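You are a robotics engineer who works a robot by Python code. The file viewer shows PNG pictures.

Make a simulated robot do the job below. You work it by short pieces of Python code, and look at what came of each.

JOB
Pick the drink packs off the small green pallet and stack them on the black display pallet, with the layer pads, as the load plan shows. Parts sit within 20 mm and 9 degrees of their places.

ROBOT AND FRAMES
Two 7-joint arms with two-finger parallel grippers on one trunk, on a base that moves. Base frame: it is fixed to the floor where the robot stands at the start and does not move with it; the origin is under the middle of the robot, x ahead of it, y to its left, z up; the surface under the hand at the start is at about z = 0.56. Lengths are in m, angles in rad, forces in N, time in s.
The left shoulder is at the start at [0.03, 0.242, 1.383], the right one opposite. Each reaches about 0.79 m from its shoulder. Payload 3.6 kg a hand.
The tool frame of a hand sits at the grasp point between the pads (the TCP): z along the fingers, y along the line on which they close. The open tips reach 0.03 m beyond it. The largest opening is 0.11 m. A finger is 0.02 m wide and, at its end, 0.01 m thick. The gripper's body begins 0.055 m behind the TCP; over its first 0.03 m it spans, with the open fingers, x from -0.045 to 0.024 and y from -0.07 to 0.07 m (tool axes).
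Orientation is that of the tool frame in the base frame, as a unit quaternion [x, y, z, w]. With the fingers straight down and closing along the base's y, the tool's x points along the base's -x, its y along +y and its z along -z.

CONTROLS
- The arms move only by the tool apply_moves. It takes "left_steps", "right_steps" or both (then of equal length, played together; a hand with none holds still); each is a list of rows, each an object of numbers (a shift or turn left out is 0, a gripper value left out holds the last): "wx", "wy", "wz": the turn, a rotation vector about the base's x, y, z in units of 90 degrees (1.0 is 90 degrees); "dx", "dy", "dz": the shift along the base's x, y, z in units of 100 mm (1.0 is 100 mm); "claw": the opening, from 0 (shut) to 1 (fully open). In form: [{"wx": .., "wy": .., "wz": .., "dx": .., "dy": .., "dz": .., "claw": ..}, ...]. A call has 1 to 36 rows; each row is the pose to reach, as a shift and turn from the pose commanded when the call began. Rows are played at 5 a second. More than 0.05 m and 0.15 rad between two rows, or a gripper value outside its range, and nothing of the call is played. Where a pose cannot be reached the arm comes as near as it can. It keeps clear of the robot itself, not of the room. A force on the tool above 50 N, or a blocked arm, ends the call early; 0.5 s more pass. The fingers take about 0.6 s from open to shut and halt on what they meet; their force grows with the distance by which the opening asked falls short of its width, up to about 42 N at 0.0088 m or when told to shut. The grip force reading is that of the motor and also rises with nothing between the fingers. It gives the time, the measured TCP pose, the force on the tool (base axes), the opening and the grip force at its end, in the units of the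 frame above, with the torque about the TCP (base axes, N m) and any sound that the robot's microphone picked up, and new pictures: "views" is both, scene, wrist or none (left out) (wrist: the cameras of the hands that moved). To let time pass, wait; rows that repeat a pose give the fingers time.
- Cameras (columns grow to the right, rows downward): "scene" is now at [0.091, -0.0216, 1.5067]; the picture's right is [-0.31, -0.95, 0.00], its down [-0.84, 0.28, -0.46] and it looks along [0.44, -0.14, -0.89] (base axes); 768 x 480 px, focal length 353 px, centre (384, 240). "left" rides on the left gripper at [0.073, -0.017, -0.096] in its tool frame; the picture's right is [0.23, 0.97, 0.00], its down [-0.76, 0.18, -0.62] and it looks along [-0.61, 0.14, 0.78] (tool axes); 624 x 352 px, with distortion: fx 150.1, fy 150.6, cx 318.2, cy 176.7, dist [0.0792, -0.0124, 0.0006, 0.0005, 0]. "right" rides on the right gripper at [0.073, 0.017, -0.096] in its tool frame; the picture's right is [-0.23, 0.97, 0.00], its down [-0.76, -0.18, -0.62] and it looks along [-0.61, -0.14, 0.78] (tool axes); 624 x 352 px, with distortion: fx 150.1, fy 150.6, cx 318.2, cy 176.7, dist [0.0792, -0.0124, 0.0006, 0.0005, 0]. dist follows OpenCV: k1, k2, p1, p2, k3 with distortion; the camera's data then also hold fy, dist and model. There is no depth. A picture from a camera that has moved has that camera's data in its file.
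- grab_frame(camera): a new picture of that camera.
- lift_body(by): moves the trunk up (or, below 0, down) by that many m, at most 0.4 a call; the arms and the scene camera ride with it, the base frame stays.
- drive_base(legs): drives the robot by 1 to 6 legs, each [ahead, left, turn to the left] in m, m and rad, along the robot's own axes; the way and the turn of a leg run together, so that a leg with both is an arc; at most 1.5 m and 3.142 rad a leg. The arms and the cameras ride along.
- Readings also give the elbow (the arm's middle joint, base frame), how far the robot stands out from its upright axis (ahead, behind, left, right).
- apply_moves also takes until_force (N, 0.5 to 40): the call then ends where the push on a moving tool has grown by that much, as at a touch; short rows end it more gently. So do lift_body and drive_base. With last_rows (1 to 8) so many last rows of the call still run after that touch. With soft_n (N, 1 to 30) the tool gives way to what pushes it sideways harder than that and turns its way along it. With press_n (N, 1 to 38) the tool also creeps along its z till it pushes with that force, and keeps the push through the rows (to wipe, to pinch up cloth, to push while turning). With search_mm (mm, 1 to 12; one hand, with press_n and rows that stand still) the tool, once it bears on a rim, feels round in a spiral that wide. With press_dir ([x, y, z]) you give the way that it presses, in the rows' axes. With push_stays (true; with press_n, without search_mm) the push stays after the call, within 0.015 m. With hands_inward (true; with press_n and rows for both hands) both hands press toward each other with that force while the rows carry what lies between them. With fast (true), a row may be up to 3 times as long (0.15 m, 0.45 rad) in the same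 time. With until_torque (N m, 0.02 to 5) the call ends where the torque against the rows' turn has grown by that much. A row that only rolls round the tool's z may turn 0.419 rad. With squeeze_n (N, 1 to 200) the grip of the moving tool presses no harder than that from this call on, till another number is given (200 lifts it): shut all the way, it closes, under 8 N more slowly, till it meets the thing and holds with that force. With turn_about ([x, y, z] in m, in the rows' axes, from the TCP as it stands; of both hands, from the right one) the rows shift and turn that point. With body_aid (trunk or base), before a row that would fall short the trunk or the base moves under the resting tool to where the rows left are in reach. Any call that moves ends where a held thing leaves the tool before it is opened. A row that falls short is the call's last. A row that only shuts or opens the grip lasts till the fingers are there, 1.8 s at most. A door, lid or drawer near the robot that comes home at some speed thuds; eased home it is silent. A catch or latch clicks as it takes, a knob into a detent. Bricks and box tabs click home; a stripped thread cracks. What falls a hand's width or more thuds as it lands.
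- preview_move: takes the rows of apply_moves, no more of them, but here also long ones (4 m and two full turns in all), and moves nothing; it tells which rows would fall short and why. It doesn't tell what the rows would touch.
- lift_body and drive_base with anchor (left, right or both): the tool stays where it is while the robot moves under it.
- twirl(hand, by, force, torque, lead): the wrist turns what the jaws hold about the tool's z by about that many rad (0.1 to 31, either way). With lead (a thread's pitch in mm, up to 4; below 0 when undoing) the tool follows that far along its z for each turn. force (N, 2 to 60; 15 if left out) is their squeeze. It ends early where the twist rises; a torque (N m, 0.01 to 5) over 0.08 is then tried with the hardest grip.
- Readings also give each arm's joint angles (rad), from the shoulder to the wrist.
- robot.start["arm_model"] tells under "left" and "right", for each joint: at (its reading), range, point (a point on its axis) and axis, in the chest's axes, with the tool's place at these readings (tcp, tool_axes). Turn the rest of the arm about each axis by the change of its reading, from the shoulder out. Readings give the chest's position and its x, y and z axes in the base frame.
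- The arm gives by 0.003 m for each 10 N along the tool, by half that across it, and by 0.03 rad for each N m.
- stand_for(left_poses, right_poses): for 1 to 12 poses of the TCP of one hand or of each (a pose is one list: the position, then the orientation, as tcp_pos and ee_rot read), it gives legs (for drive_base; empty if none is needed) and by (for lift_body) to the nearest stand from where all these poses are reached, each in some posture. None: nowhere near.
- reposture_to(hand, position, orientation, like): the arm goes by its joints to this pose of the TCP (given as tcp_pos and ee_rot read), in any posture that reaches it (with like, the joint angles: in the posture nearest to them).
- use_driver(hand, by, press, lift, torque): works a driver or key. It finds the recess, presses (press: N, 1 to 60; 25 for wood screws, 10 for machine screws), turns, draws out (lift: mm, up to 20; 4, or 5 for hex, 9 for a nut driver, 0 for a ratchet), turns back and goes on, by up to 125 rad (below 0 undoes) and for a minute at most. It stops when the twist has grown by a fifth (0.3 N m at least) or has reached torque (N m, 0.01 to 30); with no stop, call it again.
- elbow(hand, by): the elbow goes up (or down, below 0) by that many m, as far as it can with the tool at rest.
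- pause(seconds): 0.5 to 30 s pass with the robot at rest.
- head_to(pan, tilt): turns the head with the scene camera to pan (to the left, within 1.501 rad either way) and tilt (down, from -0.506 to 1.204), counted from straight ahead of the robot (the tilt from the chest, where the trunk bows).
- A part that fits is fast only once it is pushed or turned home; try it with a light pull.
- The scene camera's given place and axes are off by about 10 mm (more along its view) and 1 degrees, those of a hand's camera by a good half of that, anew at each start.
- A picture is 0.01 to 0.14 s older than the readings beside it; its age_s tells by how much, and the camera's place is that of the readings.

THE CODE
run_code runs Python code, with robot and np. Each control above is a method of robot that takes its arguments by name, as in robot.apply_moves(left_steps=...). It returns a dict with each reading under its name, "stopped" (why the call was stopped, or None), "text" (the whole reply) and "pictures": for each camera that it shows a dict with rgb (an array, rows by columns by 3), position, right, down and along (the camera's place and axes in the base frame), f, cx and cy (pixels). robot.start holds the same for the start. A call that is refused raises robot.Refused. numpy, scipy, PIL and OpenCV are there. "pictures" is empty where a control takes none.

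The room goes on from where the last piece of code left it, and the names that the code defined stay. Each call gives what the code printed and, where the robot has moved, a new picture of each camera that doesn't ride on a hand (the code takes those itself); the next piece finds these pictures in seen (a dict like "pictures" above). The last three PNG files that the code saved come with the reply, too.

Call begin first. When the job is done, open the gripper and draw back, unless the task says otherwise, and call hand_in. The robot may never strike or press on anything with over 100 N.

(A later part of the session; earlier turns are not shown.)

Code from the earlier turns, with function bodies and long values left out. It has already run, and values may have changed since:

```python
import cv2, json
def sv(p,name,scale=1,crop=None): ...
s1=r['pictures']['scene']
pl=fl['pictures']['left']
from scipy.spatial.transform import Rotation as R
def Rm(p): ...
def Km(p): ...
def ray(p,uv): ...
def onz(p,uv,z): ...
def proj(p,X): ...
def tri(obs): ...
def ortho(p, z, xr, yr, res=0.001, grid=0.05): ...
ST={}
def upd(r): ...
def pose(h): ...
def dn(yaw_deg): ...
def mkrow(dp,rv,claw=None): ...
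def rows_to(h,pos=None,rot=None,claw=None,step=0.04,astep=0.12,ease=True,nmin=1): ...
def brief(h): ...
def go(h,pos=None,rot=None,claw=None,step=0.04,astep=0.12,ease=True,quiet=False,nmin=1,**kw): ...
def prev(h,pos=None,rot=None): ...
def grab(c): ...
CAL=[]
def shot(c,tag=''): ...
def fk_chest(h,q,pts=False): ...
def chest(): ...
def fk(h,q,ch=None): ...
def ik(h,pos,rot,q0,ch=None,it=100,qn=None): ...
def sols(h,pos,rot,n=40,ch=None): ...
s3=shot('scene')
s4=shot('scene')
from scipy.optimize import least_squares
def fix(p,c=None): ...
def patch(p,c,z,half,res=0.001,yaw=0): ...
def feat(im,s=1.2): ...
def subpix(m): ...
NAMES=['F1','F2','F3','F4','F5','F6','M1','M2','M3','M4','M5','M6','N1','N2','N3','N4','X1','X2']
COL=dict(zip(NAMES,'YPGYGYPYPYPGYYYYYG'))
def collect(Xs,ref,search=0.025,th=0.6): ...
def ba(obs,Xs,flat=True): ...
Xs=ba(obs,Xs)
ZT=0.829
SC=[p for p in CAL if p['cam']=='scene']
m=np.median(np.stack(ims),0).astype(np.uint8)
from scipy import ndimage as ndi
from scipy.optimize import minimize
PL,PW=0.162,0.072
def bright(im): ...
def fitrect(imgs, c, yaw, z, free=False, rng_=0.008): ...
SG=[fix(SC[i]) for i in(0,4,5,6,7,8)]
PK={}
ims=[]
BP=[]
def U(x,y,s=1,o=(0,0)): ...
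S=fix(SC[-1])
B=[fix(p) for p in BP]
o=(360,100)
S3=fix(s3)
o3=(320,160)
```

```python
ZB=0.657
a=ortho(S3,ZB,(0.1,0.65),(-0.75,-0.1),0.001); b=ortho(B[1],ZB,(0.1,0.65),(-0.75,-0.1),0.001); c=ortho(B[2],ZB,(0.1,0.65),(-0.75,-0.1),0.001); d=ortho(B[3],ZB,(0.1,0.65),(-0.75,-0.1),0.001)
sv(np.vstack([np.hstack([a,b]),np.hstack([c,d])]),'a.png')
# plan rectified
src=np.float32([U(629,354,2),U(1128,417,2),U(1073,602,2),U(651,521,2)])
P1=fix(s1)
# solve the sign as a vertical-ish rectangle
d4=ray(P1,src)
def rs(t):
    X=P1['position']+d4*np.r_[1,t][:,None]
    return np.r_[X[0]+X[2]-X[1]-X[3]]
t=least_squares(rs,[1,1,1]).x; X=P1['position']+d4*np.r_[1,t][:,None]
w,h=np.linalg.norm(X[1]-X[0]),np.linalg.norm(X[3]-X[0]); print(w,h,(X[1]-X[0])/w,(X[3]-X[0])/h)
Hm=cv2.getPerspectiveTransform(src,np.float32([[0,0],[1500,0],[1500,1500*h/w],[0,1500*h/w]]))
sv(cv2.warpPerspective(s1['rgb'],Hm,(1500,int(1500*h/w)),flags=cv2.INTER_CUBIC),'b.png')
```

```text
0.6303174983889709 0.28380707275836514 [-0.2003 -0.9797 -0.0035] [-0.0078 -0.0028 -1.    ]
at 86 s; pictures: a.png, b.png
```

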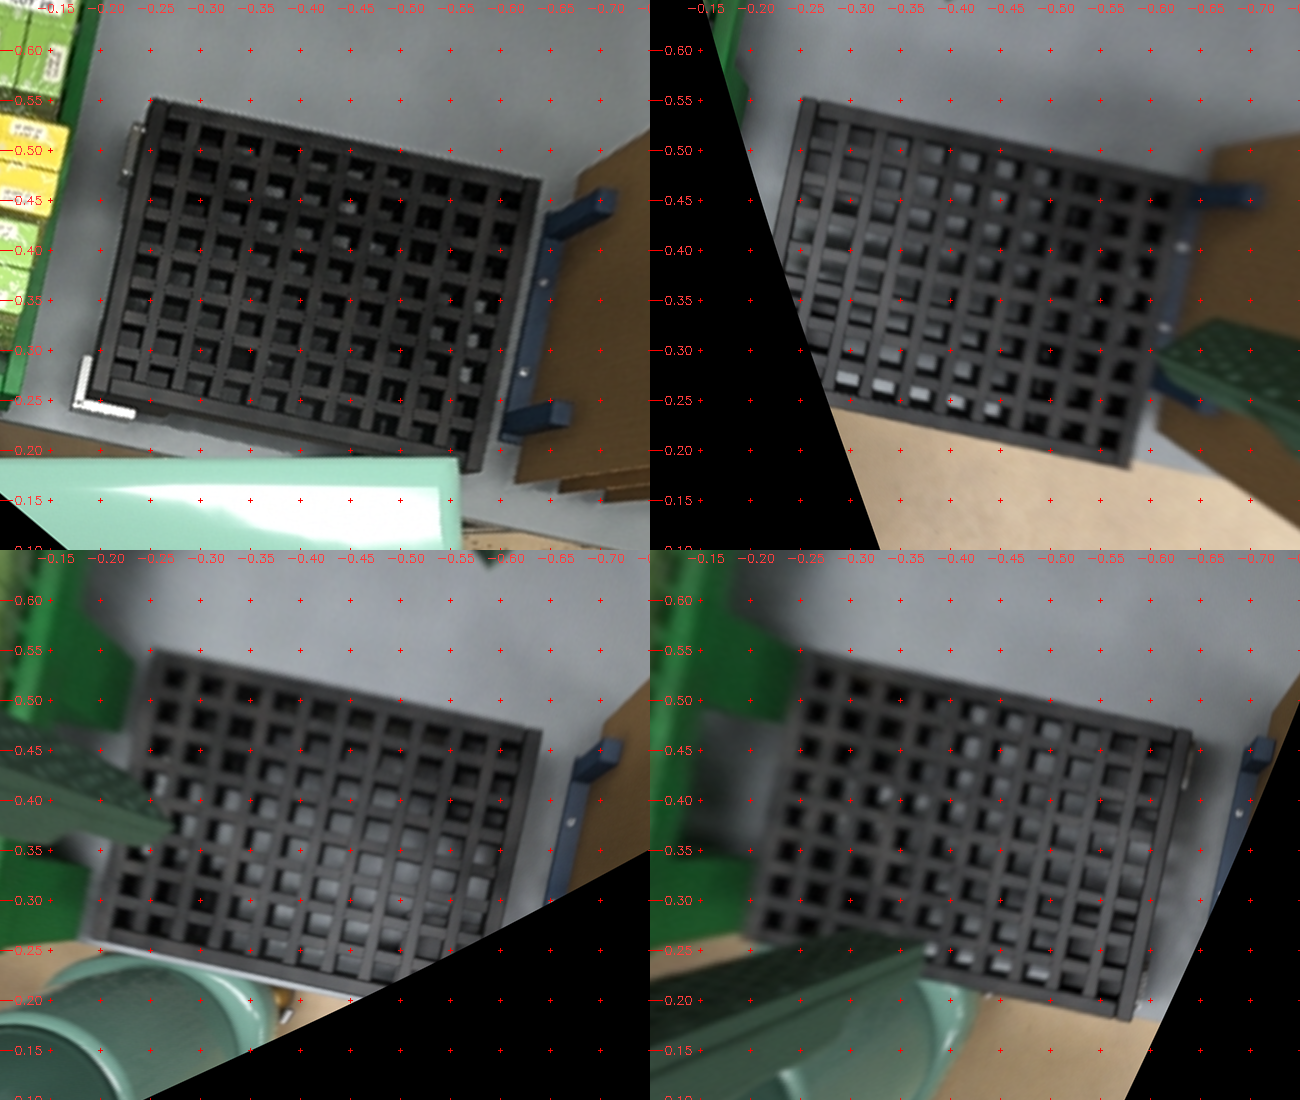

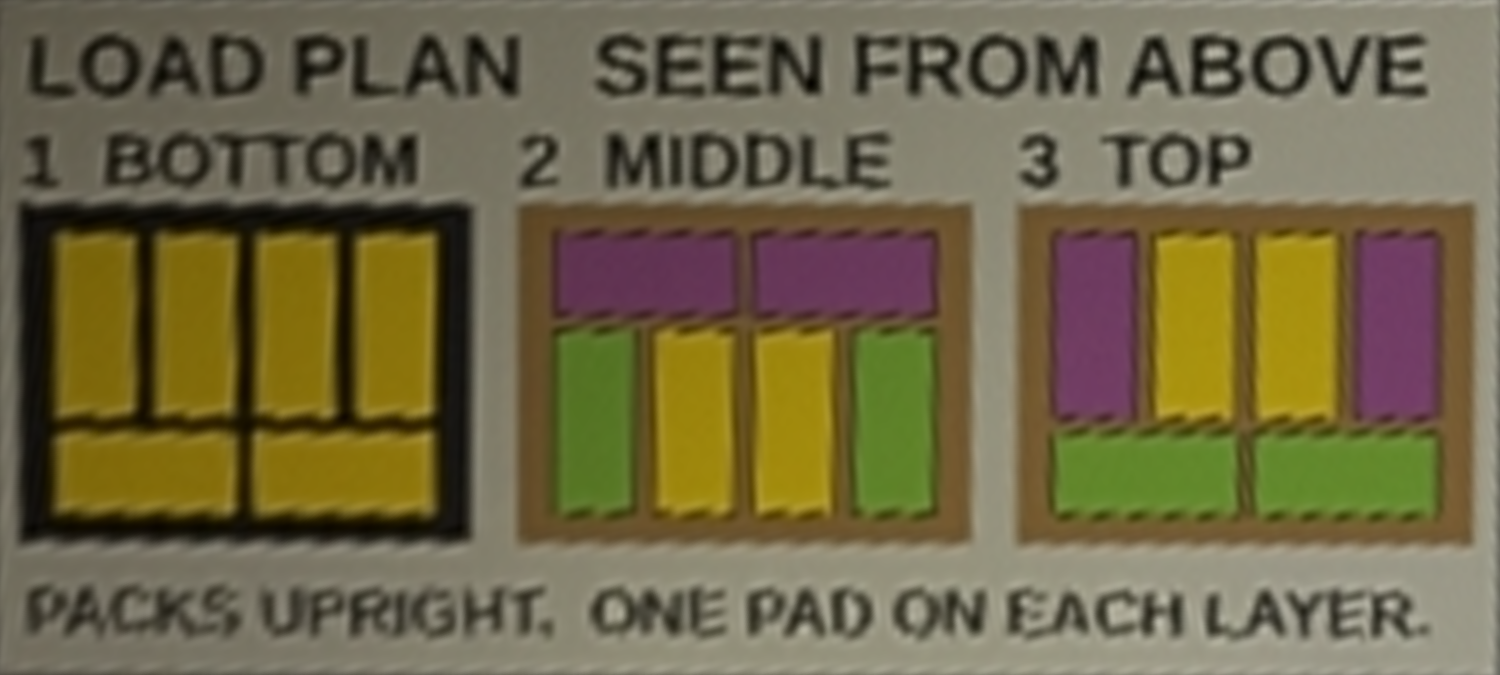

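```python
TH=np.radians(-11.7); EU=np.array([np.cos(TH),np.sin(TH),0]); EV=np.array([-np.sin(TH),np.cos(TH),0]); EZ=np.array([0,0,1.])
def W(u,v,z=0): return EU*u+EV*v+EZ*z
def T(p):
    p=np.r_[p,0][:3] if len(p)==2 else np.array(p); return np.array([p@EU,p@EV,p[2]])
for n in NAMES: print(n,COL[n],T(PK[n][0])[:2],round(np.degrees(PK[n][1]-TH),1))
for c in[(0.552,-0.252),(0.471,-0.642),(0.179,-0.580),(0.259,-0.192)]: print(T(c))
print('sign BR',tri([(fix(s1),U(1073,602,2)),(fix(pl),U(24,489,2))]))
go('right',[0.40,-0.40,1.08],dn(-11.7))
rot=R.from_euler('x',-25,degrees=True)*dn(-90)
print(prev('left',[0.2,0.6,0.95],rot))
```

```text
F1 Y [0.7457 0.4718] 0.7
F2 P [0.7397 0.3764] 0.7
F3 G [0.745  0.2804] 0.2
F4 Y [0.7443 0.1846] -1.6
F5 G [0.7749 0.0895] 0.2
F6 Y [ 0.7434 -0.0067] 0.7
M1 P [0.5647 0.473 ] -0.4
M2 Y [0.5638 0.3768] 0.7
M3 P [0.5597 0.269 ] 1.5
M4 Y [0.5626 0.1855] 0.3
M5 P [0.5621 0.0898] -1.5
M6 G [ 0.5616 -0.0057] -0.3
N1 Y [0.3827 0.4738] -1.4
N2 Y [0.3822 0.3781] -0.3
N3 Y [0.3819 0.2825] 0.7
N4 Y [0.3812 0.1865] -0.9
X1 Y [0.4226 0.0279] 89.0
X2 G [0.3399 0.0348] 90.1
[ 0.5916 -0.1348  0.    ]
[ 0.5914 -0.5331  0.    ]
[ 0.2929 -0.5317  0.    ]
[ 0.2926 -0.1355  0.    ]
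sign BR (array([ 0.8628, -0.3095,  0.8896]), [array([-0.2, -0.3]), array([-0. , -0.4])])
right p [ 0.3989 -0.4023  1.0805] ypr [-11.5   0.2  -0.1] F [0.0, -0.6, 0.2] M [-0.02, -0.02, 0.03] w 0.1099 g 0.0 t 89.6 
every row is in reach
at 90 s; pictures: scene
```

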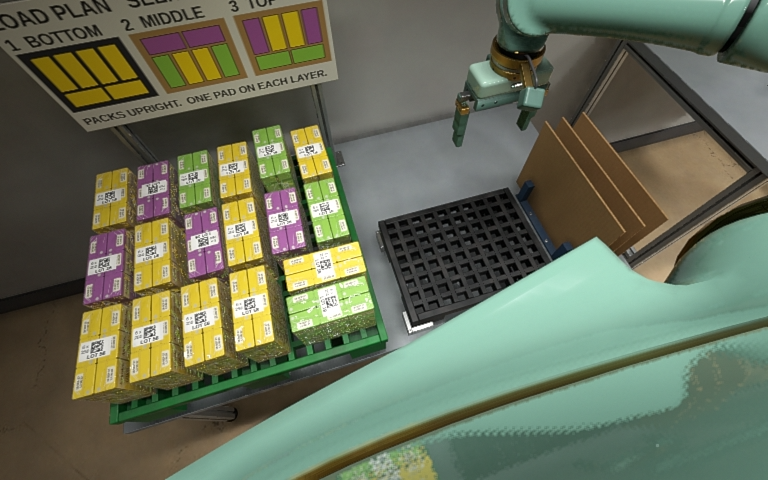

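```python
go('left',[0.2,0.6,0.95],rot); upd(robot.pause(seconds=0.5)); p1=fix(shot('left')); CAL.pop()
sv(p1,'a.png',2.5)
sv(ortho(p1,0.0,(-0.6,1.0),(-0.8,0.9),0.002,grid=0.1),'b.png')
```

```text
left p [0.1997 0.6001 0.9498] ypr [-90.3 -25.    0.1] F [0.1, 0.7, 0.3] M [-0.01, -0.04, 0.01] w 0.11 g 0.0 t 92.8
at 93 s; pictures: scene, a.png, b.png
```

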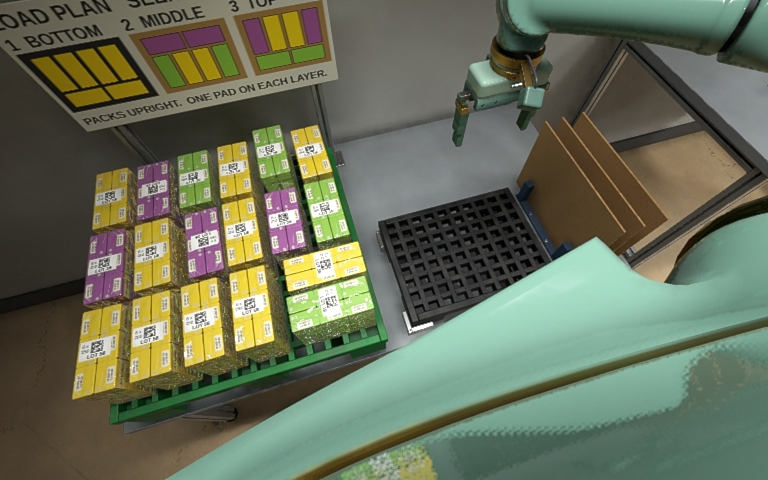

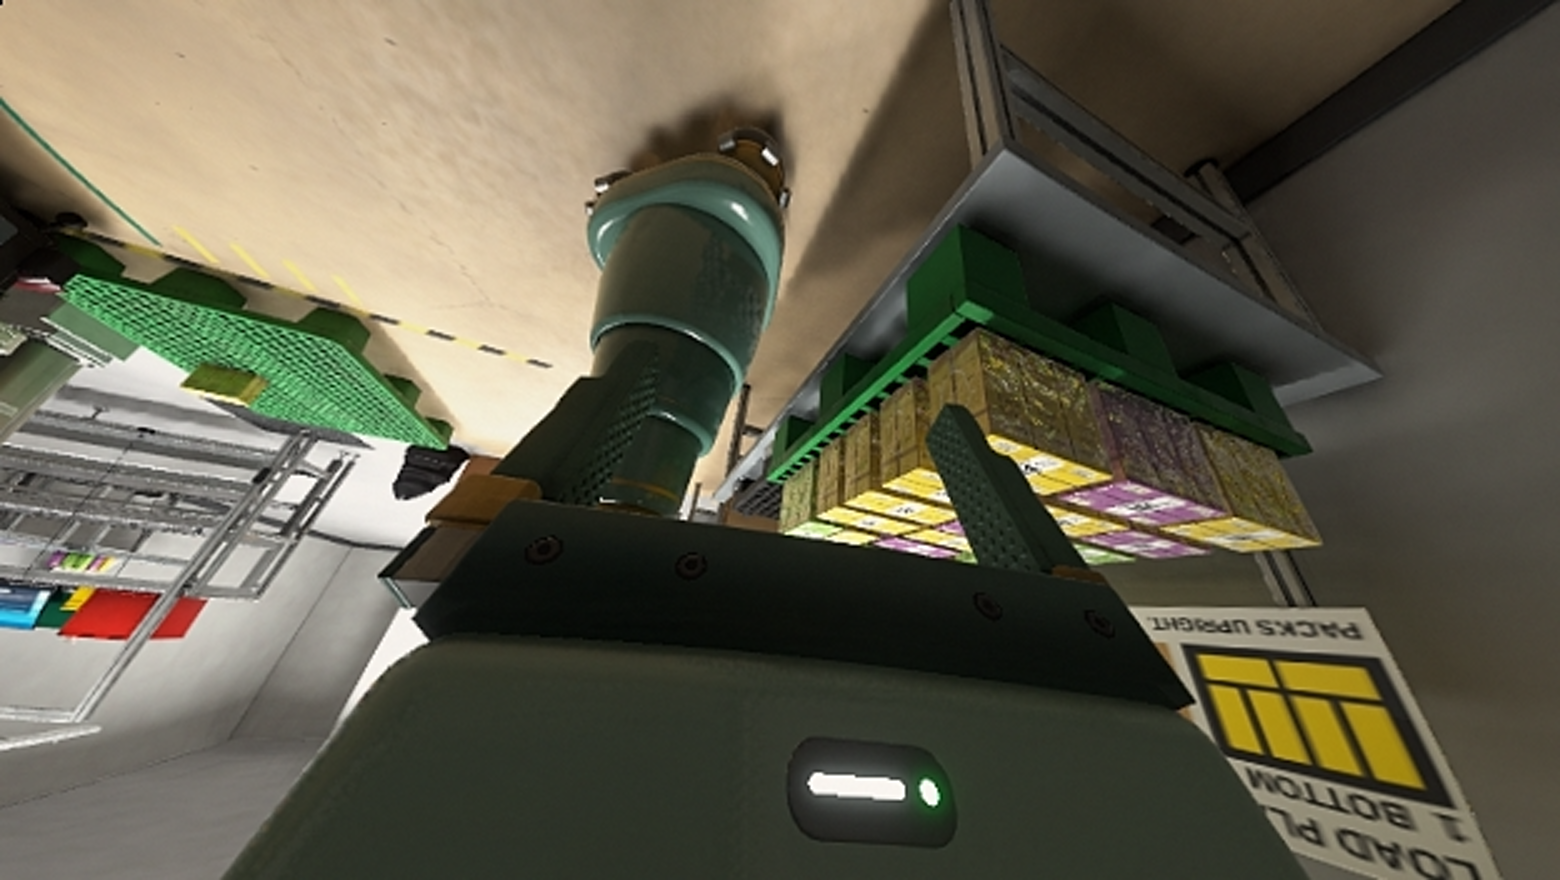

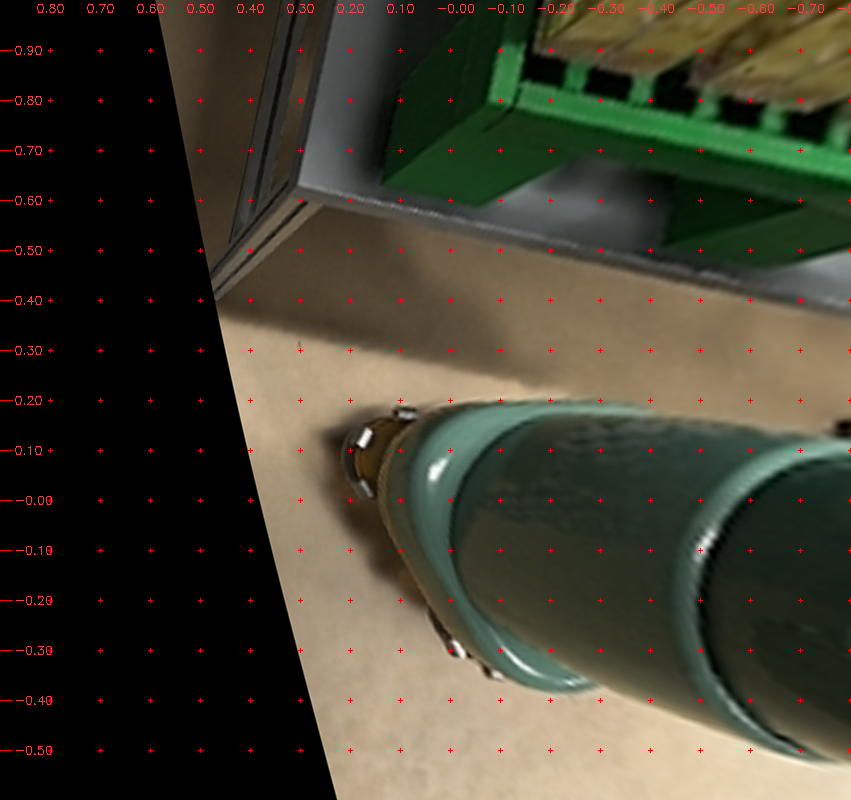

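```python
def closest(p,uv):
    d=ray(p,uv)[0]; o=p['position']; t=-(o[:2]@d[:2])/(d[:2]@d[:2]); return o+d*t
for uv in[(783,240),(775,305),(742,385),(712,440),(690,490)]: print('column',closest(p1,U(*uv,2.5)))
print('table corner',T(onz(p1,U(1005,143,2.5),0.56)),T(onz(p1,U(1381,375,2.5),0.56)))
print('room corner',T(onz(fix(s4),(104,196),0.0)),T(onz(fix(s4),(2,372),0.0)))
go('left',[0.25,0.45,1.1],dn(-11.7))
print(prev('right',[0.36,-0.06,1.32],dn(0)))
go('right',[0.36,-0.06,1.32],dn(0),claw=0.75)
upd(robot.head_to(pan=-0.1,tilt=0.6)); upd(robot.pause(seconds=0.5)); p2=fix(shot('scene')); CAL.pop()
pp,rr=pose('right')
# rectify on the tool's x=+0.01 plane
ys=np.arange(0.08,-0.08,-0.0002); zs=np.arange(-0.07,0.04,0.0002); Y,Z=np.meshgrid(ys,zs)
P=pp+rr.apply(np.c_[np.full(Y.size,0.01),Y.ravel(),Z.ravel()])
uv=proj(p2,P).reshape(Y.shape+(2,)).astype(np.float32); im=cv2.remap(p2['rgb'],uv[...,0],uv[...,1],cv2.INTER_CUBIC)
for i in range(0,800,50): cv2.line(im,(i,540),(i,550),(255,0,0))
for i in range(0,550,50): cv2.line(im,(0,i),(10,i),(255,0,0)); cv2.putText(im,'%d'%(i/5-70),(12,i+4),0,0.4,(255,0,0))
sv(im,'a.png',1.5); print(ST['right_gripper_width'])
```

```text
column [0.1895 0.0026 0.0354]
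column [0.196  0.0045 0.2782]
column [ 0.1522 -0.0059  0.5254]
column [ 0.1135 -0.0104  0.6701]
column [ 0.0938 -0.0112  0.7822]
table corner [0.262  0.6006 0.56  ] [0.9892 0.5933 0.56  ]
room corner [1.0076 1.6112 0.    ] [0.1299 1.6145 0.    ]
left p [0.251  0.4512 1.1008] ypr [-11.5   0.3  -0.1] F [-0.5, -0.8, -0.1] M [0.03, 0.03, 0.0] w 0.11 g 0.1 t 96.5 
every row is in reach
right p [ 0.3604 -0.058   1.3193] ypr [-0.6 -0.  -0.2] F [-0.1, -0.6, -0.7] M [0.04, 0.02, 0.0] w 0.0832 g 0.1 t 99.5 
0.0832
at 101 s; pictures: scene, a.png
```

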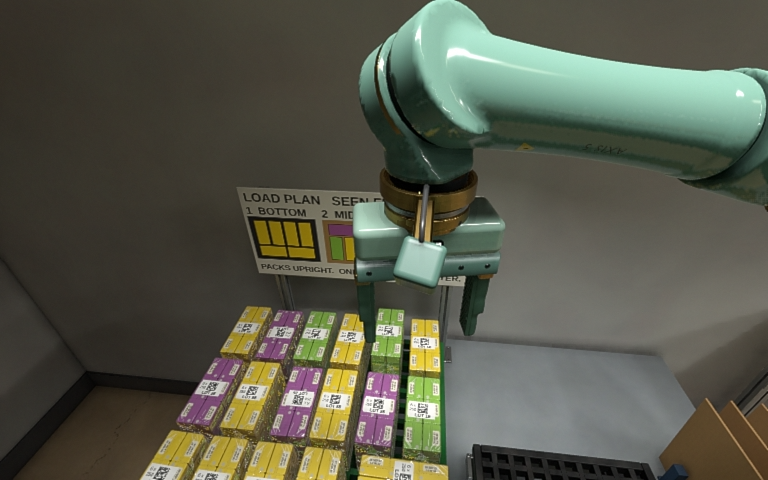

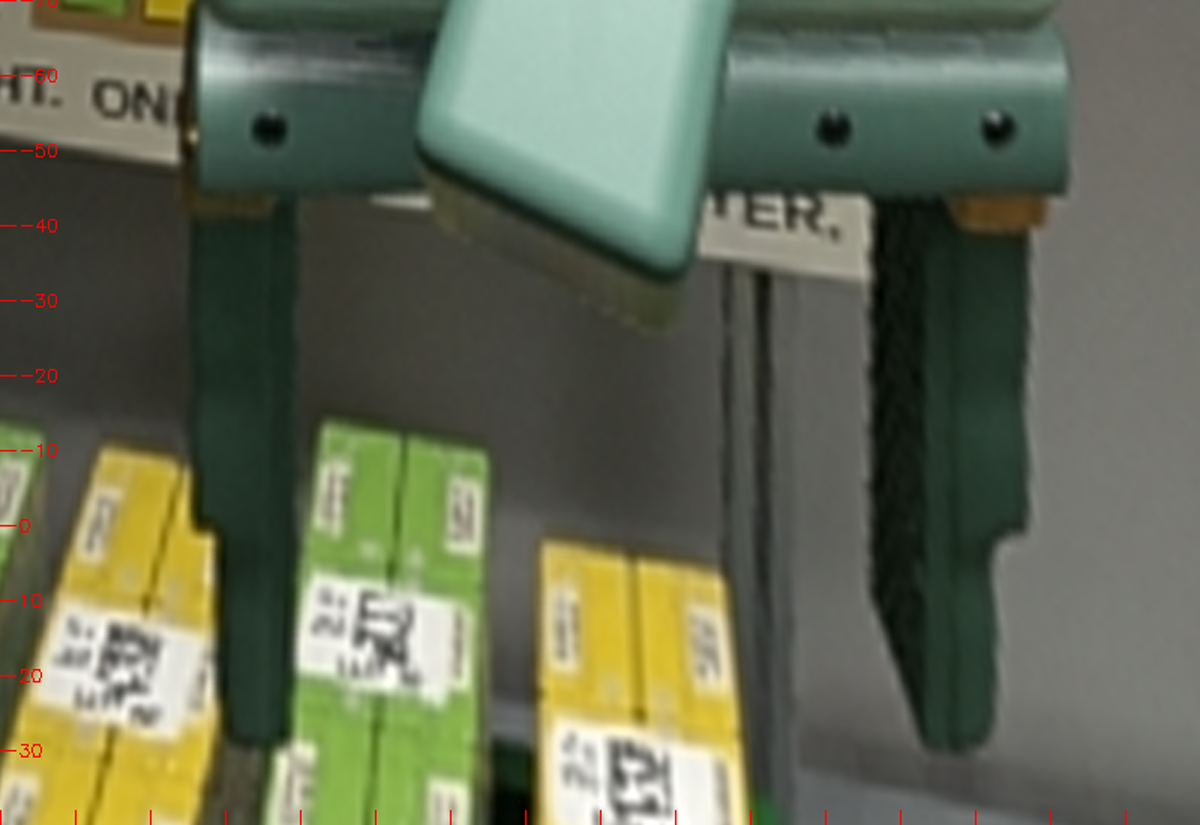

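```python
def base():
    x,y,h=ST['robot x, y, heading']; t=T([x,y,0]); return t[0],t[1],np.degrees(h-TH)
def drive_to(u,v,psi,**kw):
    x,y,h=ST['robot x, y, heading']; tgt=W(u,v); hn=TH+np.radians(psi); dh=hn-h
    d=tgt[:2]-[x,y]
    def loc(hh): return [float(np.cos(hh)*d[0]+np.sin(hh)*d[1]),float(-np.sin(hh)*d[0]+np.cos(hh)*d[1]),0.0]
    legs=[]
    if abs(dh)<0.03: legs=[loc(h)]
    elif dh>0: legs=[loc(h),[0.0,0.0,float(dh)]]
    else: legs=[[0.0,0.0,float(dh)],loc(hn)]
    legs=[l for l in legs if np.abs(l).max()>0.004]
    if not legs: return
    r=upd(robot.drive_base(legs=legs,**kw))
    print('base',np.round(base(),4),'t',ST['clock'],r['stopped'] or '')
    return r
def trunk_to(z):
    by=z-ST['chest position'][2]
    if abs(by)>0.01:
        r=upd(robot.lift_body(by=float(by))); print('chest',ST['chest position'],ST['chest axes'][0],r['stopped'] or '')
def look(X):
    x,y,h=ST['robot x, y, heading']; c=np.array(ST['chest position']); cam=c+np.array([0.075*np.cos(h),0.075*np.sin(h),0.125])
    d=np.array(X)-cam; pan=np.arctan2(d[1],d[0])-h; tilt=np.arctan2(-d[2],np.hypot(d[0],d[1]))
    upd(robot.head_to(pan=float(np.clip(pan,-1.5,1.5)),tilt=float(np.clip(tilt,-0.5,1.15)))); upd(robot.pause(seconds=0.5))
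    return cam_('scene')
def cam_(c):
    p=grab(c); p['cam']=c
    if c!='scene': p['tcp']=pose(c)
    return fix(p)
# templates of the pack tops, in each pack's own frame
TPL={n:np.median(np.stack([patch(p,PK[n][0],ZT,0.085,0.001,PK[n][1]).astype(np.float32) for p in SG]),0)[5:-5,50:-50] for n in NAMES}
def f3(im,s=1.0):
    im=cv2.GaussianBlur(im.astype(np.float32),(0,0),s); return np.ascontiguousarray(im.min(2))
def match(p,n,c,yaw,z,search=0.012,angs=np.arange(-4,4.1,1.0),mask=None,rows=(0,161)):
    Tm=f3(TPL[n],0.5)[rows[0]:rows[1]]; k=int(round(search*1000)); out=[]
    for a in angs:
        y=yaw+np.radians(a); Sx=f3(patch(p,c,z,0.08+k*0.001,0.001,y),1.0)
        Sx=Sx[rows[0]:rows[1]+2*k,45:-45]
        m=cv2.matchTemplate(Sx,Tm,cv2.TM_CCOEFF_NORMED)
        mx,u,v=subpix(m); A=(k-v)*1e-3;Bv=(k-u)*1e-3
        out.append((mx,c[0]+np.cos(y)*A-np.sin(y)*Bv,c[1]+np.sin(y)*A+np.cos(y)*Bv,y))
    out=np.array(out); i=out[:,0].argmax(); y=out[i,3]
    if 0<i<len(out)-1:
        a,b,cc=out[i-1:i+2,0]; y+=0.5*(a-cc)/(a-2*b+cc)*(out[1,3]-out[0,3])
    return out[i,1:3],y,out[i,0]
def check(p,names=None):
    for n in names or LEFT:
        c,y,s=match(p,n,PK[n][0],PK[n][1],ZT,0.025)
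        if s>0.7: print(n,np.round(T(c-PK[n][0])[:2]*1000,1),round(np.degrees(y-PK[n][1]),1),round(s,2),end=' | ')
    print()
LEFT=list(NAMES)
go('left',[0.22,0.45,1.25],dn(0)); print(ST['left_elbow'])
go('right',[0.36,-0.33,1.22],dn(0))
drive_to(0.0,0.25,0)
trunk_to(1.21)
brief('left');brief('right');print(ST['left_elbow'],ST['right_elbow'])
p=look(W(0.55,0.25,0.83)); check(p)
```

```text
left p [0.2201 0.4484 1.2505] ypr [-0.3 -0.3  0.1] F [-0.8, -0.1, -1.0] M [0.01, 0.02, -0.01] w 0.11 g 0.0 t 102.9 
[-0.0164, 0.4563, 1.6069]
right p [ 0.358  -0.329   1.2184] ypr [-0.1 -0.1  0.1] F [0.5, -0.2, 0.8] M [0.01, -0.03, 0.01] w 0.0832 g 0.1 t 105.3 
base [-0.0031  0.2575 -0.1029] t 108.4 
chest [0.0964, 0.2442, 1.2105] [0.9705, -0.2054, -0.1265] 
left p [0.3593 0.6459 1.0736] ypr [-12.4  -0.3   0.2] F [-0.4, -0.6, -0.8] M [0.0, -0.01, -0.03] w 0.11 g 0.1 t 111.2 
right p [ 0.3346 -0.1448  1.0429] ypr [-12.1  -0.1  -0.1] F [0.6, 0.1, 0.2] M [-0.03, 0.0, 0.01] w 0.0832 g 0.1 t 111.2 
[0.1292, 0.6853, 1.4344] [0.0996, -0.3105, 1.1936]
F1 [ 0.4 -0. ] -0.0 0.99 | F2 [0.1 0.1] -0.0 0.99 | F3 [ 0.4 -0. ] -0.1 0.98 | F4 [0.5 0. ] -0.0 0.99 | F5 [0.3 0. ] -0.0 0.99 | F6 [ 0.4 -0.2] 0.1 0.98 | M1 [ 0.3 -0. ] -0.0 0.99 | M2 [ 0.3 -0.1] -0.0 0.99 | M3 [ 0.3 -0. ] -0.0 0.98 | M4 [0.2 0. ] -0.0 0.99 | M5 [0.2 0. ] -0.0 0.99 | M6 [ 0.3 -0.1] 0.0 0.99 | N1 [ 0.2 -0.1] -0.0 0.99 | N2 [ 0.1 -0.1] -0.0 0.98 | N3 [ 0.1 -0.1] 0.1 0.98 | N4 [ 0.2 -0. ] 0.1 0.97 | X1 [ 0.3 -0.4] 0.1 0.96 | X2 [ 0.3 -0.5] -0.0 0.9 |
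at 113 s; pictures: scene
```

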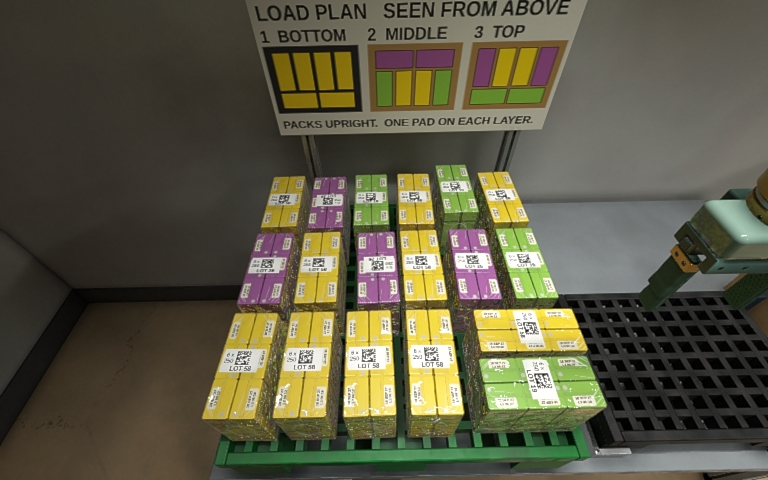

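```python
H='right'
def fine(h,pos,rot,tol=0.0006,n=3,claw=None):
    for _ in range(n):
        p,r=pose(h)
        if np.linalg.norm(p-pos)<tol and (rot*r.inv()).magnitude()<0.004: break
        go(h,pos,rot,claw=claw,quiet=True,nmin=2)
def gosafe(h,pos=None,rot=None,**kw):
    t=prev(h,pos,rot)
    if 'every row' not in t: raise RuntimeError(t)
    r=go(h,pos,rot,**kw)
    if r['stopped']: raise RuntimeError(r['stopped'])
    return r
def overlay(p,n,c,yaw,z,name=None,half=0.11):
    im=patch(p,c,z,half,0.0004,yaw).copy(); k=im.shape[0]//2
    def px(X):
        d=X[:2]-c; a=np.cos(yaw)*d[0]+np.sin(yaw)*d[1]; b=-np.sin(yaw)*d[0]+np.cos(yaw)*d[1]
        return [int(round(k-b/0.0004)),int(round(k-a/0.0004))]
    pp,rr=pose(H); w=ST[H+'_gripper_width']/2
    for s in(1,-1):
        q=[px(pp+rr.apply([x,s*y,0.03])) for x,y in((0.01,w),(0.01,w+0.01),(-0.01,w+0.01),(-0.01,w))]
        cv2.polylines(im,[np.array(q)],True,(255,0,0),1)
    cv2.rectangle(im,(int(k-PW/2/0.0004),int(k-PL/2/0.0004)),(int(k+PW/2/0.0004),int(k+PL/2/0.0004)),(0,0,255),1)
    return im
def hover(n,opening=0.084,dz=0.045):
    c,y=PK[n]; rot=dn(np.degrees(y))
    p,_=pose(H)
    gosafe(H,np.r_[c,max(0.95,min(p[2],1.0))],rot,claw=opening/0.11,quiet=True)
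    gosafe(H,np.r_[c,ZT+dz],rot,quiet=True); fine(H,np.r_[c,ZT+dz],rot)
    upd(robot.pause(seconds=0.5)); brief(H); print('elbow',T(ST[H+'_elbow']),ST[H+'_joint angles'])
    pw=cam_(H); cm,ym,s=match(pw,n,c,y,ZT,rows=(40,161))
    print('wrist says',np.round(T(cm-c)[:2]*1000,1),round(np.degrees(ym-y),2),round(s,2))
    return pw
drive_to(0.0,0.52,0)
ps=look(W(0.42,0.35,0.83)); check(ps,['N1','N2','N3'])
pw=hover('N2'); ps=cam_('scene')
sv(np.hstack([overlay(pw,'N2',*PK['N2'],ZT),overlay(ps,'N2',*PK['N2'],ZT)]),'a.png'); sv(pw,'b.png',2)
```

```text
base [ 0.0026  0.5221 -0.504 ] t 115.3 
N1 [0.6 0.3] 0.0 0.94 | N2 [0.5 0.4] 0.3 0.91 | N3 [0.6 0.4] 0.2 0.94 | 
right p [0.4515 0.2934 0.8738] ypr [-11.7  -0.1   0.2] F [-0.2, -0.5, -0.6] M [-0.02, 0.0, 0.01] w 0.0838 g 0.1 t 123.1 
elbow [0.2907 0.1052 1.0708] [1.108, 0.681, -1.388, 2.059, 1.712, -1.948, 1.962]
wrist says [-0.7  0.5] -0.93 0.04
at 123 s; pictures: scene, a.png, b.png
```

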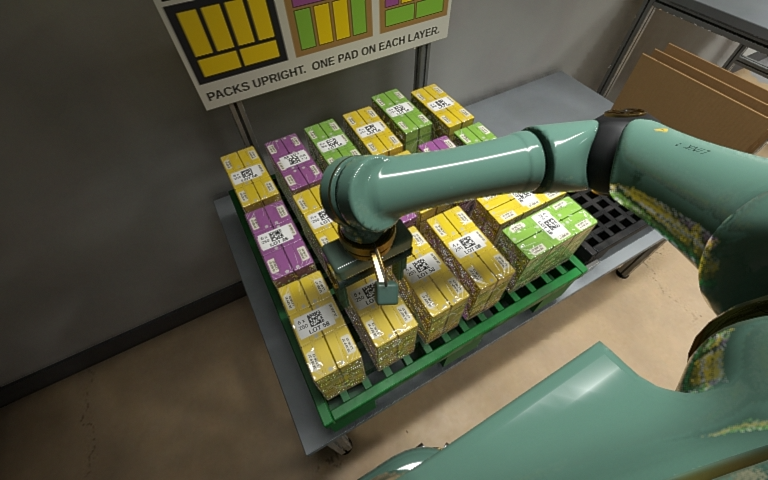

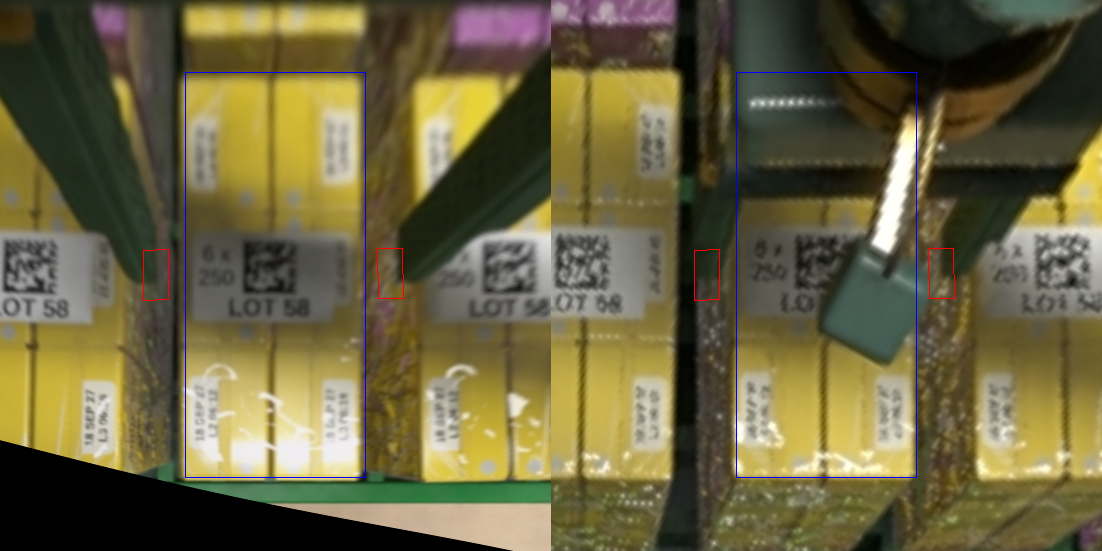

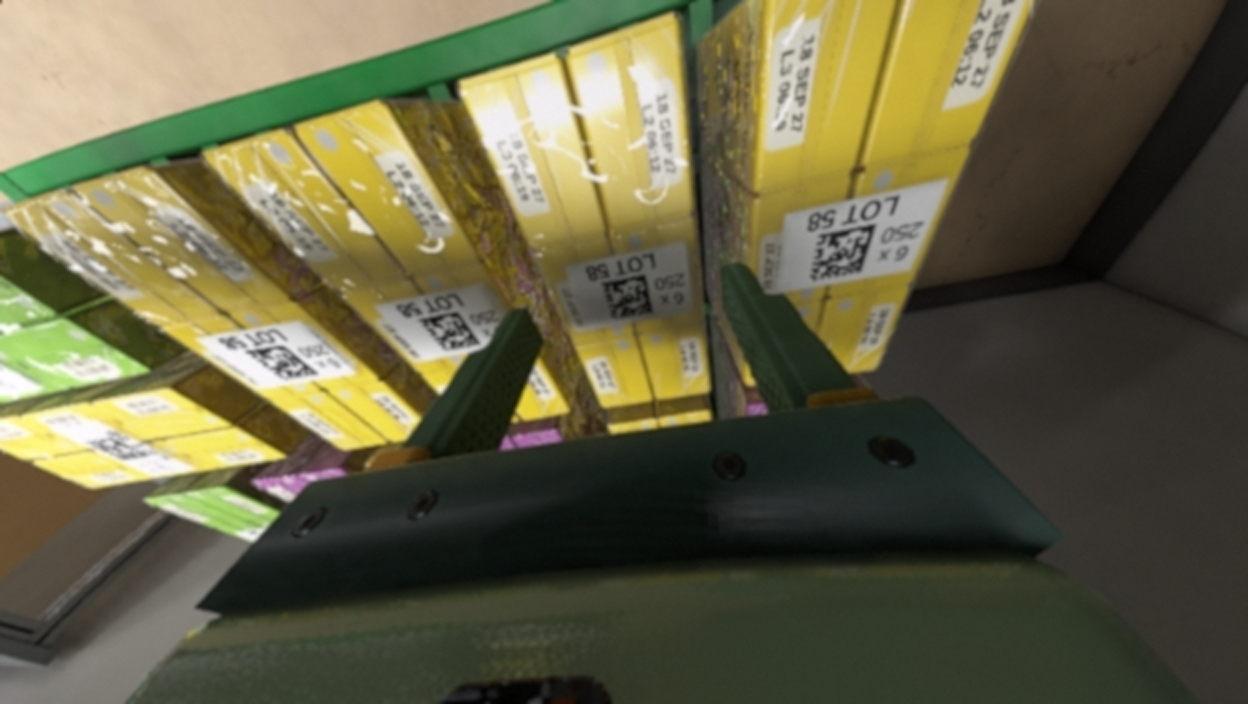

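```python
def force(h=H):
    r=upd(robot.pause(seconds=0.6)); return np.array(r[h+'_force'])
def claw(w,n=2,**kw):
    return upd(robot.apply_moves(**{H+'_steps':[mkrow(np.zeros(3),np.zeros(3),min(1,w/0.11))]*n},**kw))
def descend_grip(n):
    c,y=PK[n]
    r=go(H,np.r_[c,ZT+0.003],dn(np.degrees(y)),step=0.01,until_force=6)
    if r['stopped']: raise RuntimeError('touch '+r['stopped'])
    pw=cam_(H)
    claw(0); f=force(); brief(H)
    return pw
pw0=descend_grip('N2')
pg=pose(H)[0]; pw1=cam_(H)
go(H,pg+[0,0,0.03],step=0.01); print(force()); brief(H)
pw2=cam_(H)
sv(np.vstack([pw0['rgb'][:260],pw1['rgb'][:260],pw2['rgb'][:260]]),'a.png',1.6)
```

```text
right p [0.4512 0.2928 0.8326] ypr [-12.2   0.2  -0.1] F [-0.5, 0.5, 0.2] M [0.02, -0.01, 0.01] w 0.0838 g 0.0 t 125.3 
right p [0.4509 0.2927 0.833 ] ypr [-12.2   0.2  -0.3] F [-1.4, 0.0, 3.1] M [-0.47, 0.48, -0.17] w 0.0749 g 41.5 t 126.7 
right p [0.4517 0.2926 0.8641] ypr [-12.2  -0.1   0. ] F [-0.5, 0.2, -15.9] M [0.01, -0.02, 0.02] w 0.0749 g 41.8 t 129.0 
[  0.3   0.  -16.5]
right p [0.4515 0.2929 0.8638] ypr [-12.2  -0.1   0. ] F [0.3, 0.0, -16.5] M [0.0, 0.01, -0.02] w 0.0749 g 41.7 t 129.6
at 130 s; pictures: scene, a.png
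```

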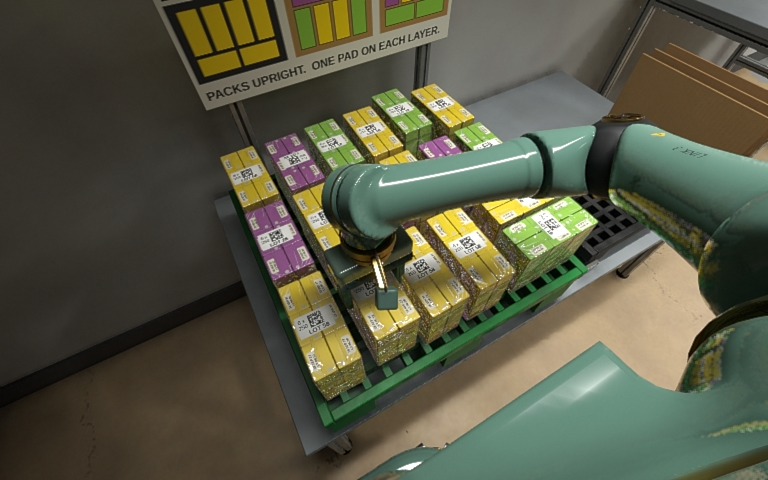

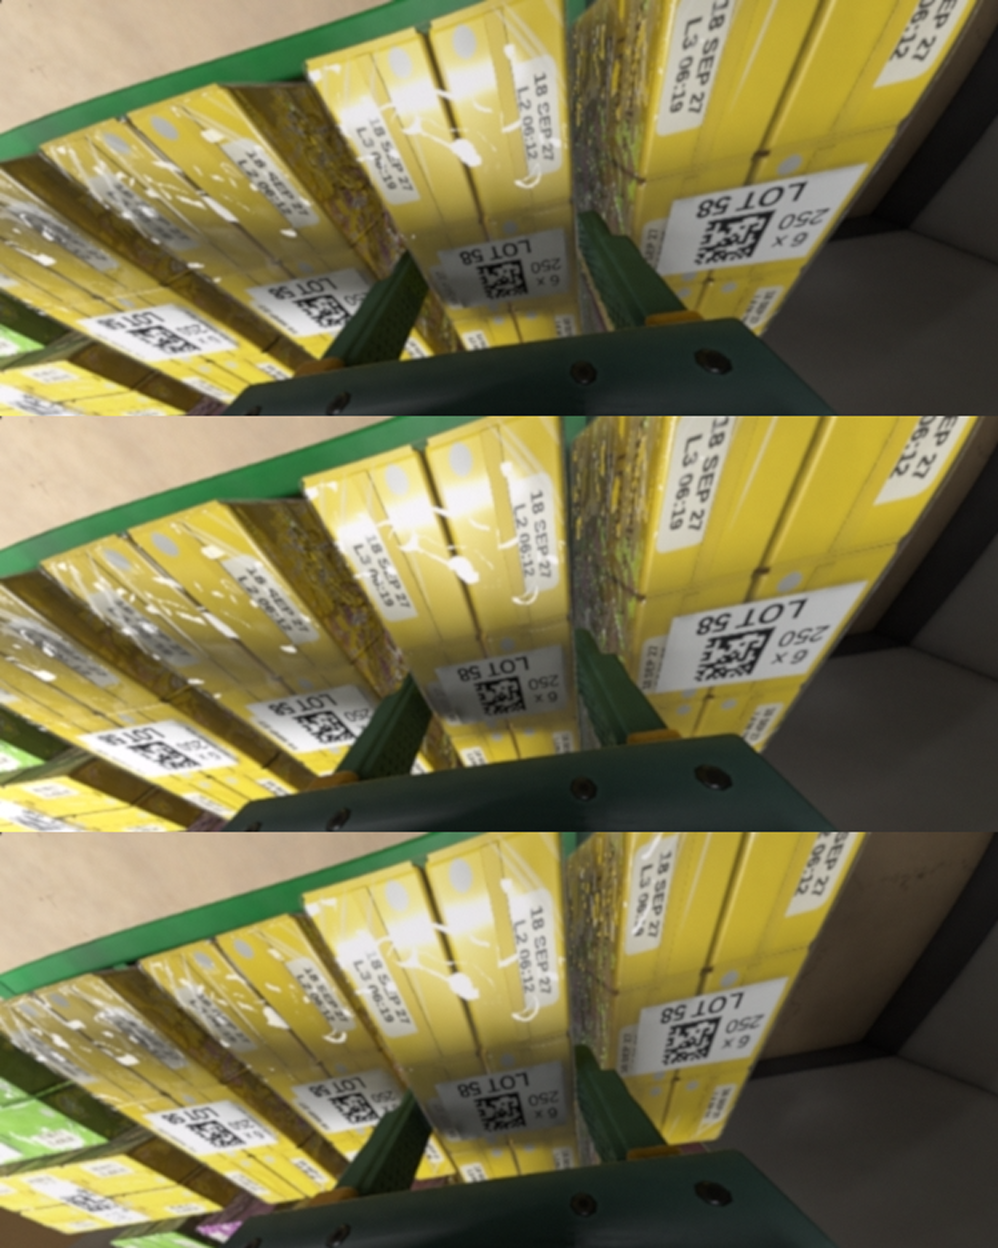

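```python
CU,CV=0.4421,-0.3338
PIT=0.091
def slots(layer):
    s=1 if layer!=2 else -1
    d={'cR':(CU-s*0.090,CV-0.089,90),'cL':(CU-s*0.090,CV+0.089,90)}
    for i in range(4): d['l%d'%(i+1)]=(CU+s*0.044,CV+(1.5-i)*PIT,0)   # l1 = leftmost
    return d
def tyaw(a): return dn(np.degrees(TH)+a)
LEFT.remove('N2')
gosafe(H,np.r_[pose(H)[0][:2],1.02],step=0.03)
drive_to(0.0,-0.12,0); brief(H)
u,v,a=slots(1)['cR']
gosafe(H,W(u,v,1.0),tyaw(a)); print('elbow',T(ST[H+'_elbow']),ST[H+'_joint angles'])
gosafe(H,W(u,v,0.83),tyaw(a),step=0.03); print('elbow',T(ST[H+'_elbow']),ST[H+'_joint angles'])
ps=look(W(CU,CV,0.75)); pw=cam_(H)
def draw_box(p,im,u,v,a,z0,z1,col=(255,0,0),L=0.166,Wd=0.075,s=1):
    cs=[np.array([i*L/2,j*Wd/2]) for i,j in((1,1),(1,-1),(-1,-1),(-1,1))]
    if a: cs=[c[::-1] for c in cs]
    for z in{z0,z1}:
        q=(proj(p,[W(u+c[0],v+c[1],z) for c in cs])+0.5)*s-0.5
        if np.isfinite(q).all(): cv2.polylines(im,[np.round(q).astype(np.int32)],True,col,1)
im=cv2.resize(ps['rgb'],None,fx=2,fy=2,interpolation=cv2.INTER_CUBIC); draw_box(ps,im,CU,CV,0,ZB,ZB,L=0.3,Wd=0.4,s=2); draw_box(ps,im,u,v,a,ZB,ZB,s=2)
sv(im,'a.png'); sv(pw,'b.png',1.5)
```

```text
right p [0.4512 0.2941 1.0201] ypr [-12.2  -0.2   0. ] F [0.3, 0.2, -16.0] M [0.0, 0.03, 0.0] w 0.0749 g 41.5 t 131.7 
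base [ 0.0026 -0.1291 -0.3321] t 135.6 
right p [ 0.3221 -0.3408  1.0187] ypr [-12.1  -0.1   0. ] F [-0.4, 0.3, -15.4] M [-0.01, 0.03, -0.01] w 0.0749 g 41.8 t 135.6 
right p [ 0.2587 -0.4863  0.9998] ypr [78.  -0.1  0.3] F [-0.7, -0.2, -16.1] M [-0.02, 0.04, 0.0] w 0.0749 g 41.9 t 139.0 
elbow [ 0.1873 -0.653   1.1399] [0.991, 1.203, -0.846, 2.351, 2.225, -2.215, 0.267]
right p [ 0.2605 -0.4841  0.8292] ypr [78.4 -0.3 -0.1] F [0.4, 0.2, -16.8] M [0.01, -0.01, -0.01] w 0.0749 g 42.2 t 141.1 
elbow [ 0.1534 -0.6256  1.0502] [0.49, 1.044, -0.822, 2.135, 1.525, -1.841, -0.106]
at 143 s; pictures: scene, a.png, b.png
```

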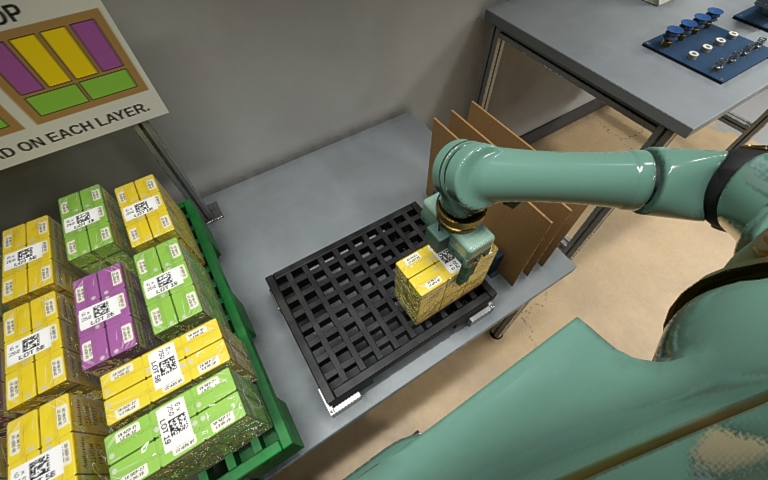

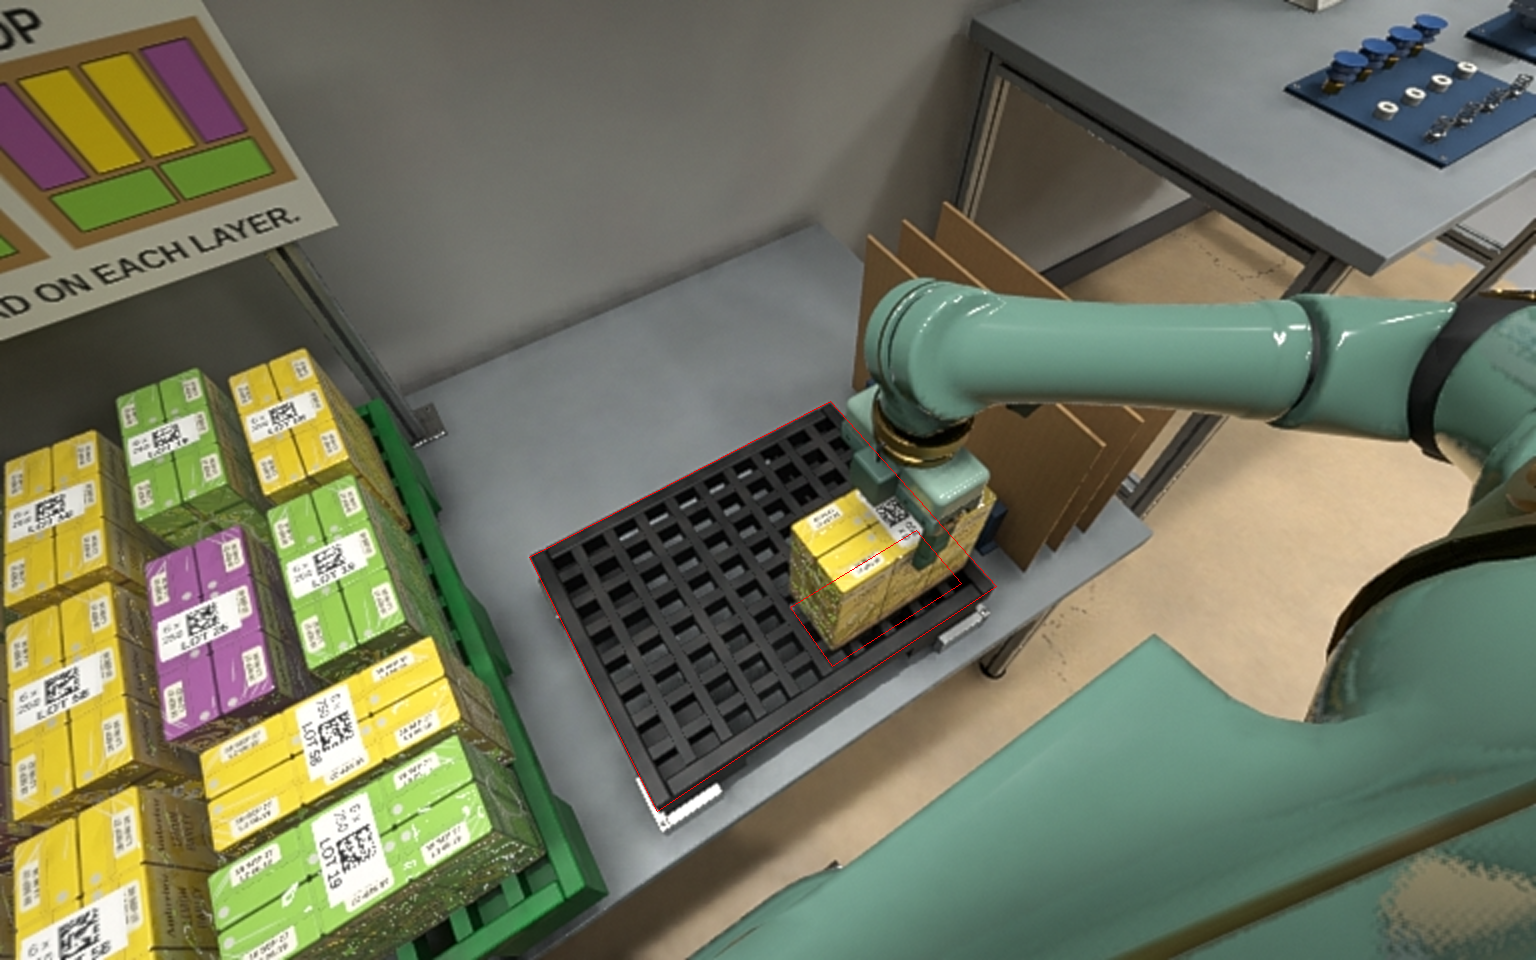

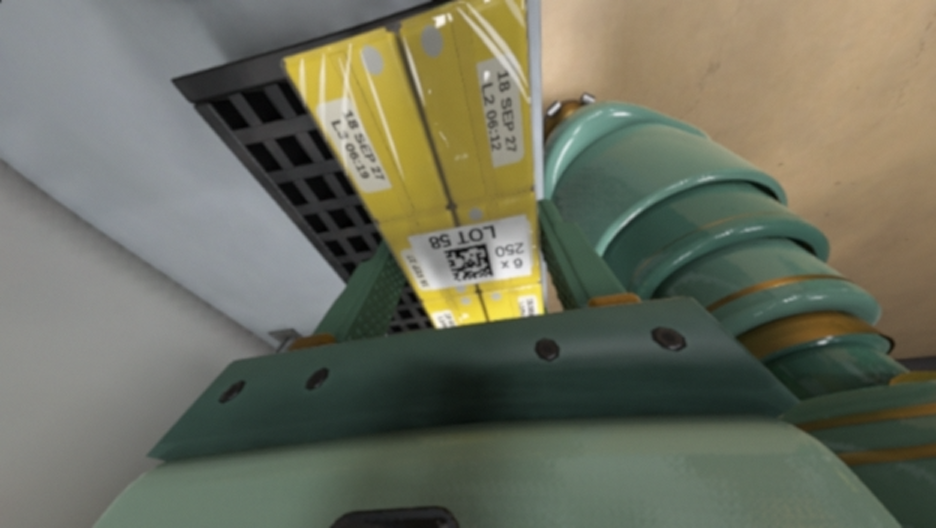

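```python
def setdown(u,v,a,zexp,uf=8):
    rot=tyaw(a)
    r=go(H,W(u,v,zexp-0.012),rot,step=0.003,ease=False,until_force=uf,quiet=True)
    f=force(); brief(H)
    return r,f
u,v,a=slots(1)['cR']
fine(H,W(u,v,0.82),tyaw(a))
r,f=setdown(u,v,a,0.796)
```

```text
right p [ 0.2592 -0.4859  0.7933] ypr [78.4  0.1 -0.3] F [-2.1, 0.8, -10.4] M [-0.39, 0.03, -0.14] w 0.0749 g 41.9 t 148.4 STOP stopped in row 12 (right hand): the force on the tool changed by as much as was asked; the commanded pose now lies on the row's line, as far along as the tool got
right p [ 0.2589 -0.4859  0.7934] ypr [78.4 -0.1 -0.2] F [-0.1, 0.4, -13.4] M [-0.15, 0.1, 0.01] w 0.0749 g 41.6 t 149.0
at 149 s; pictures: scene
```

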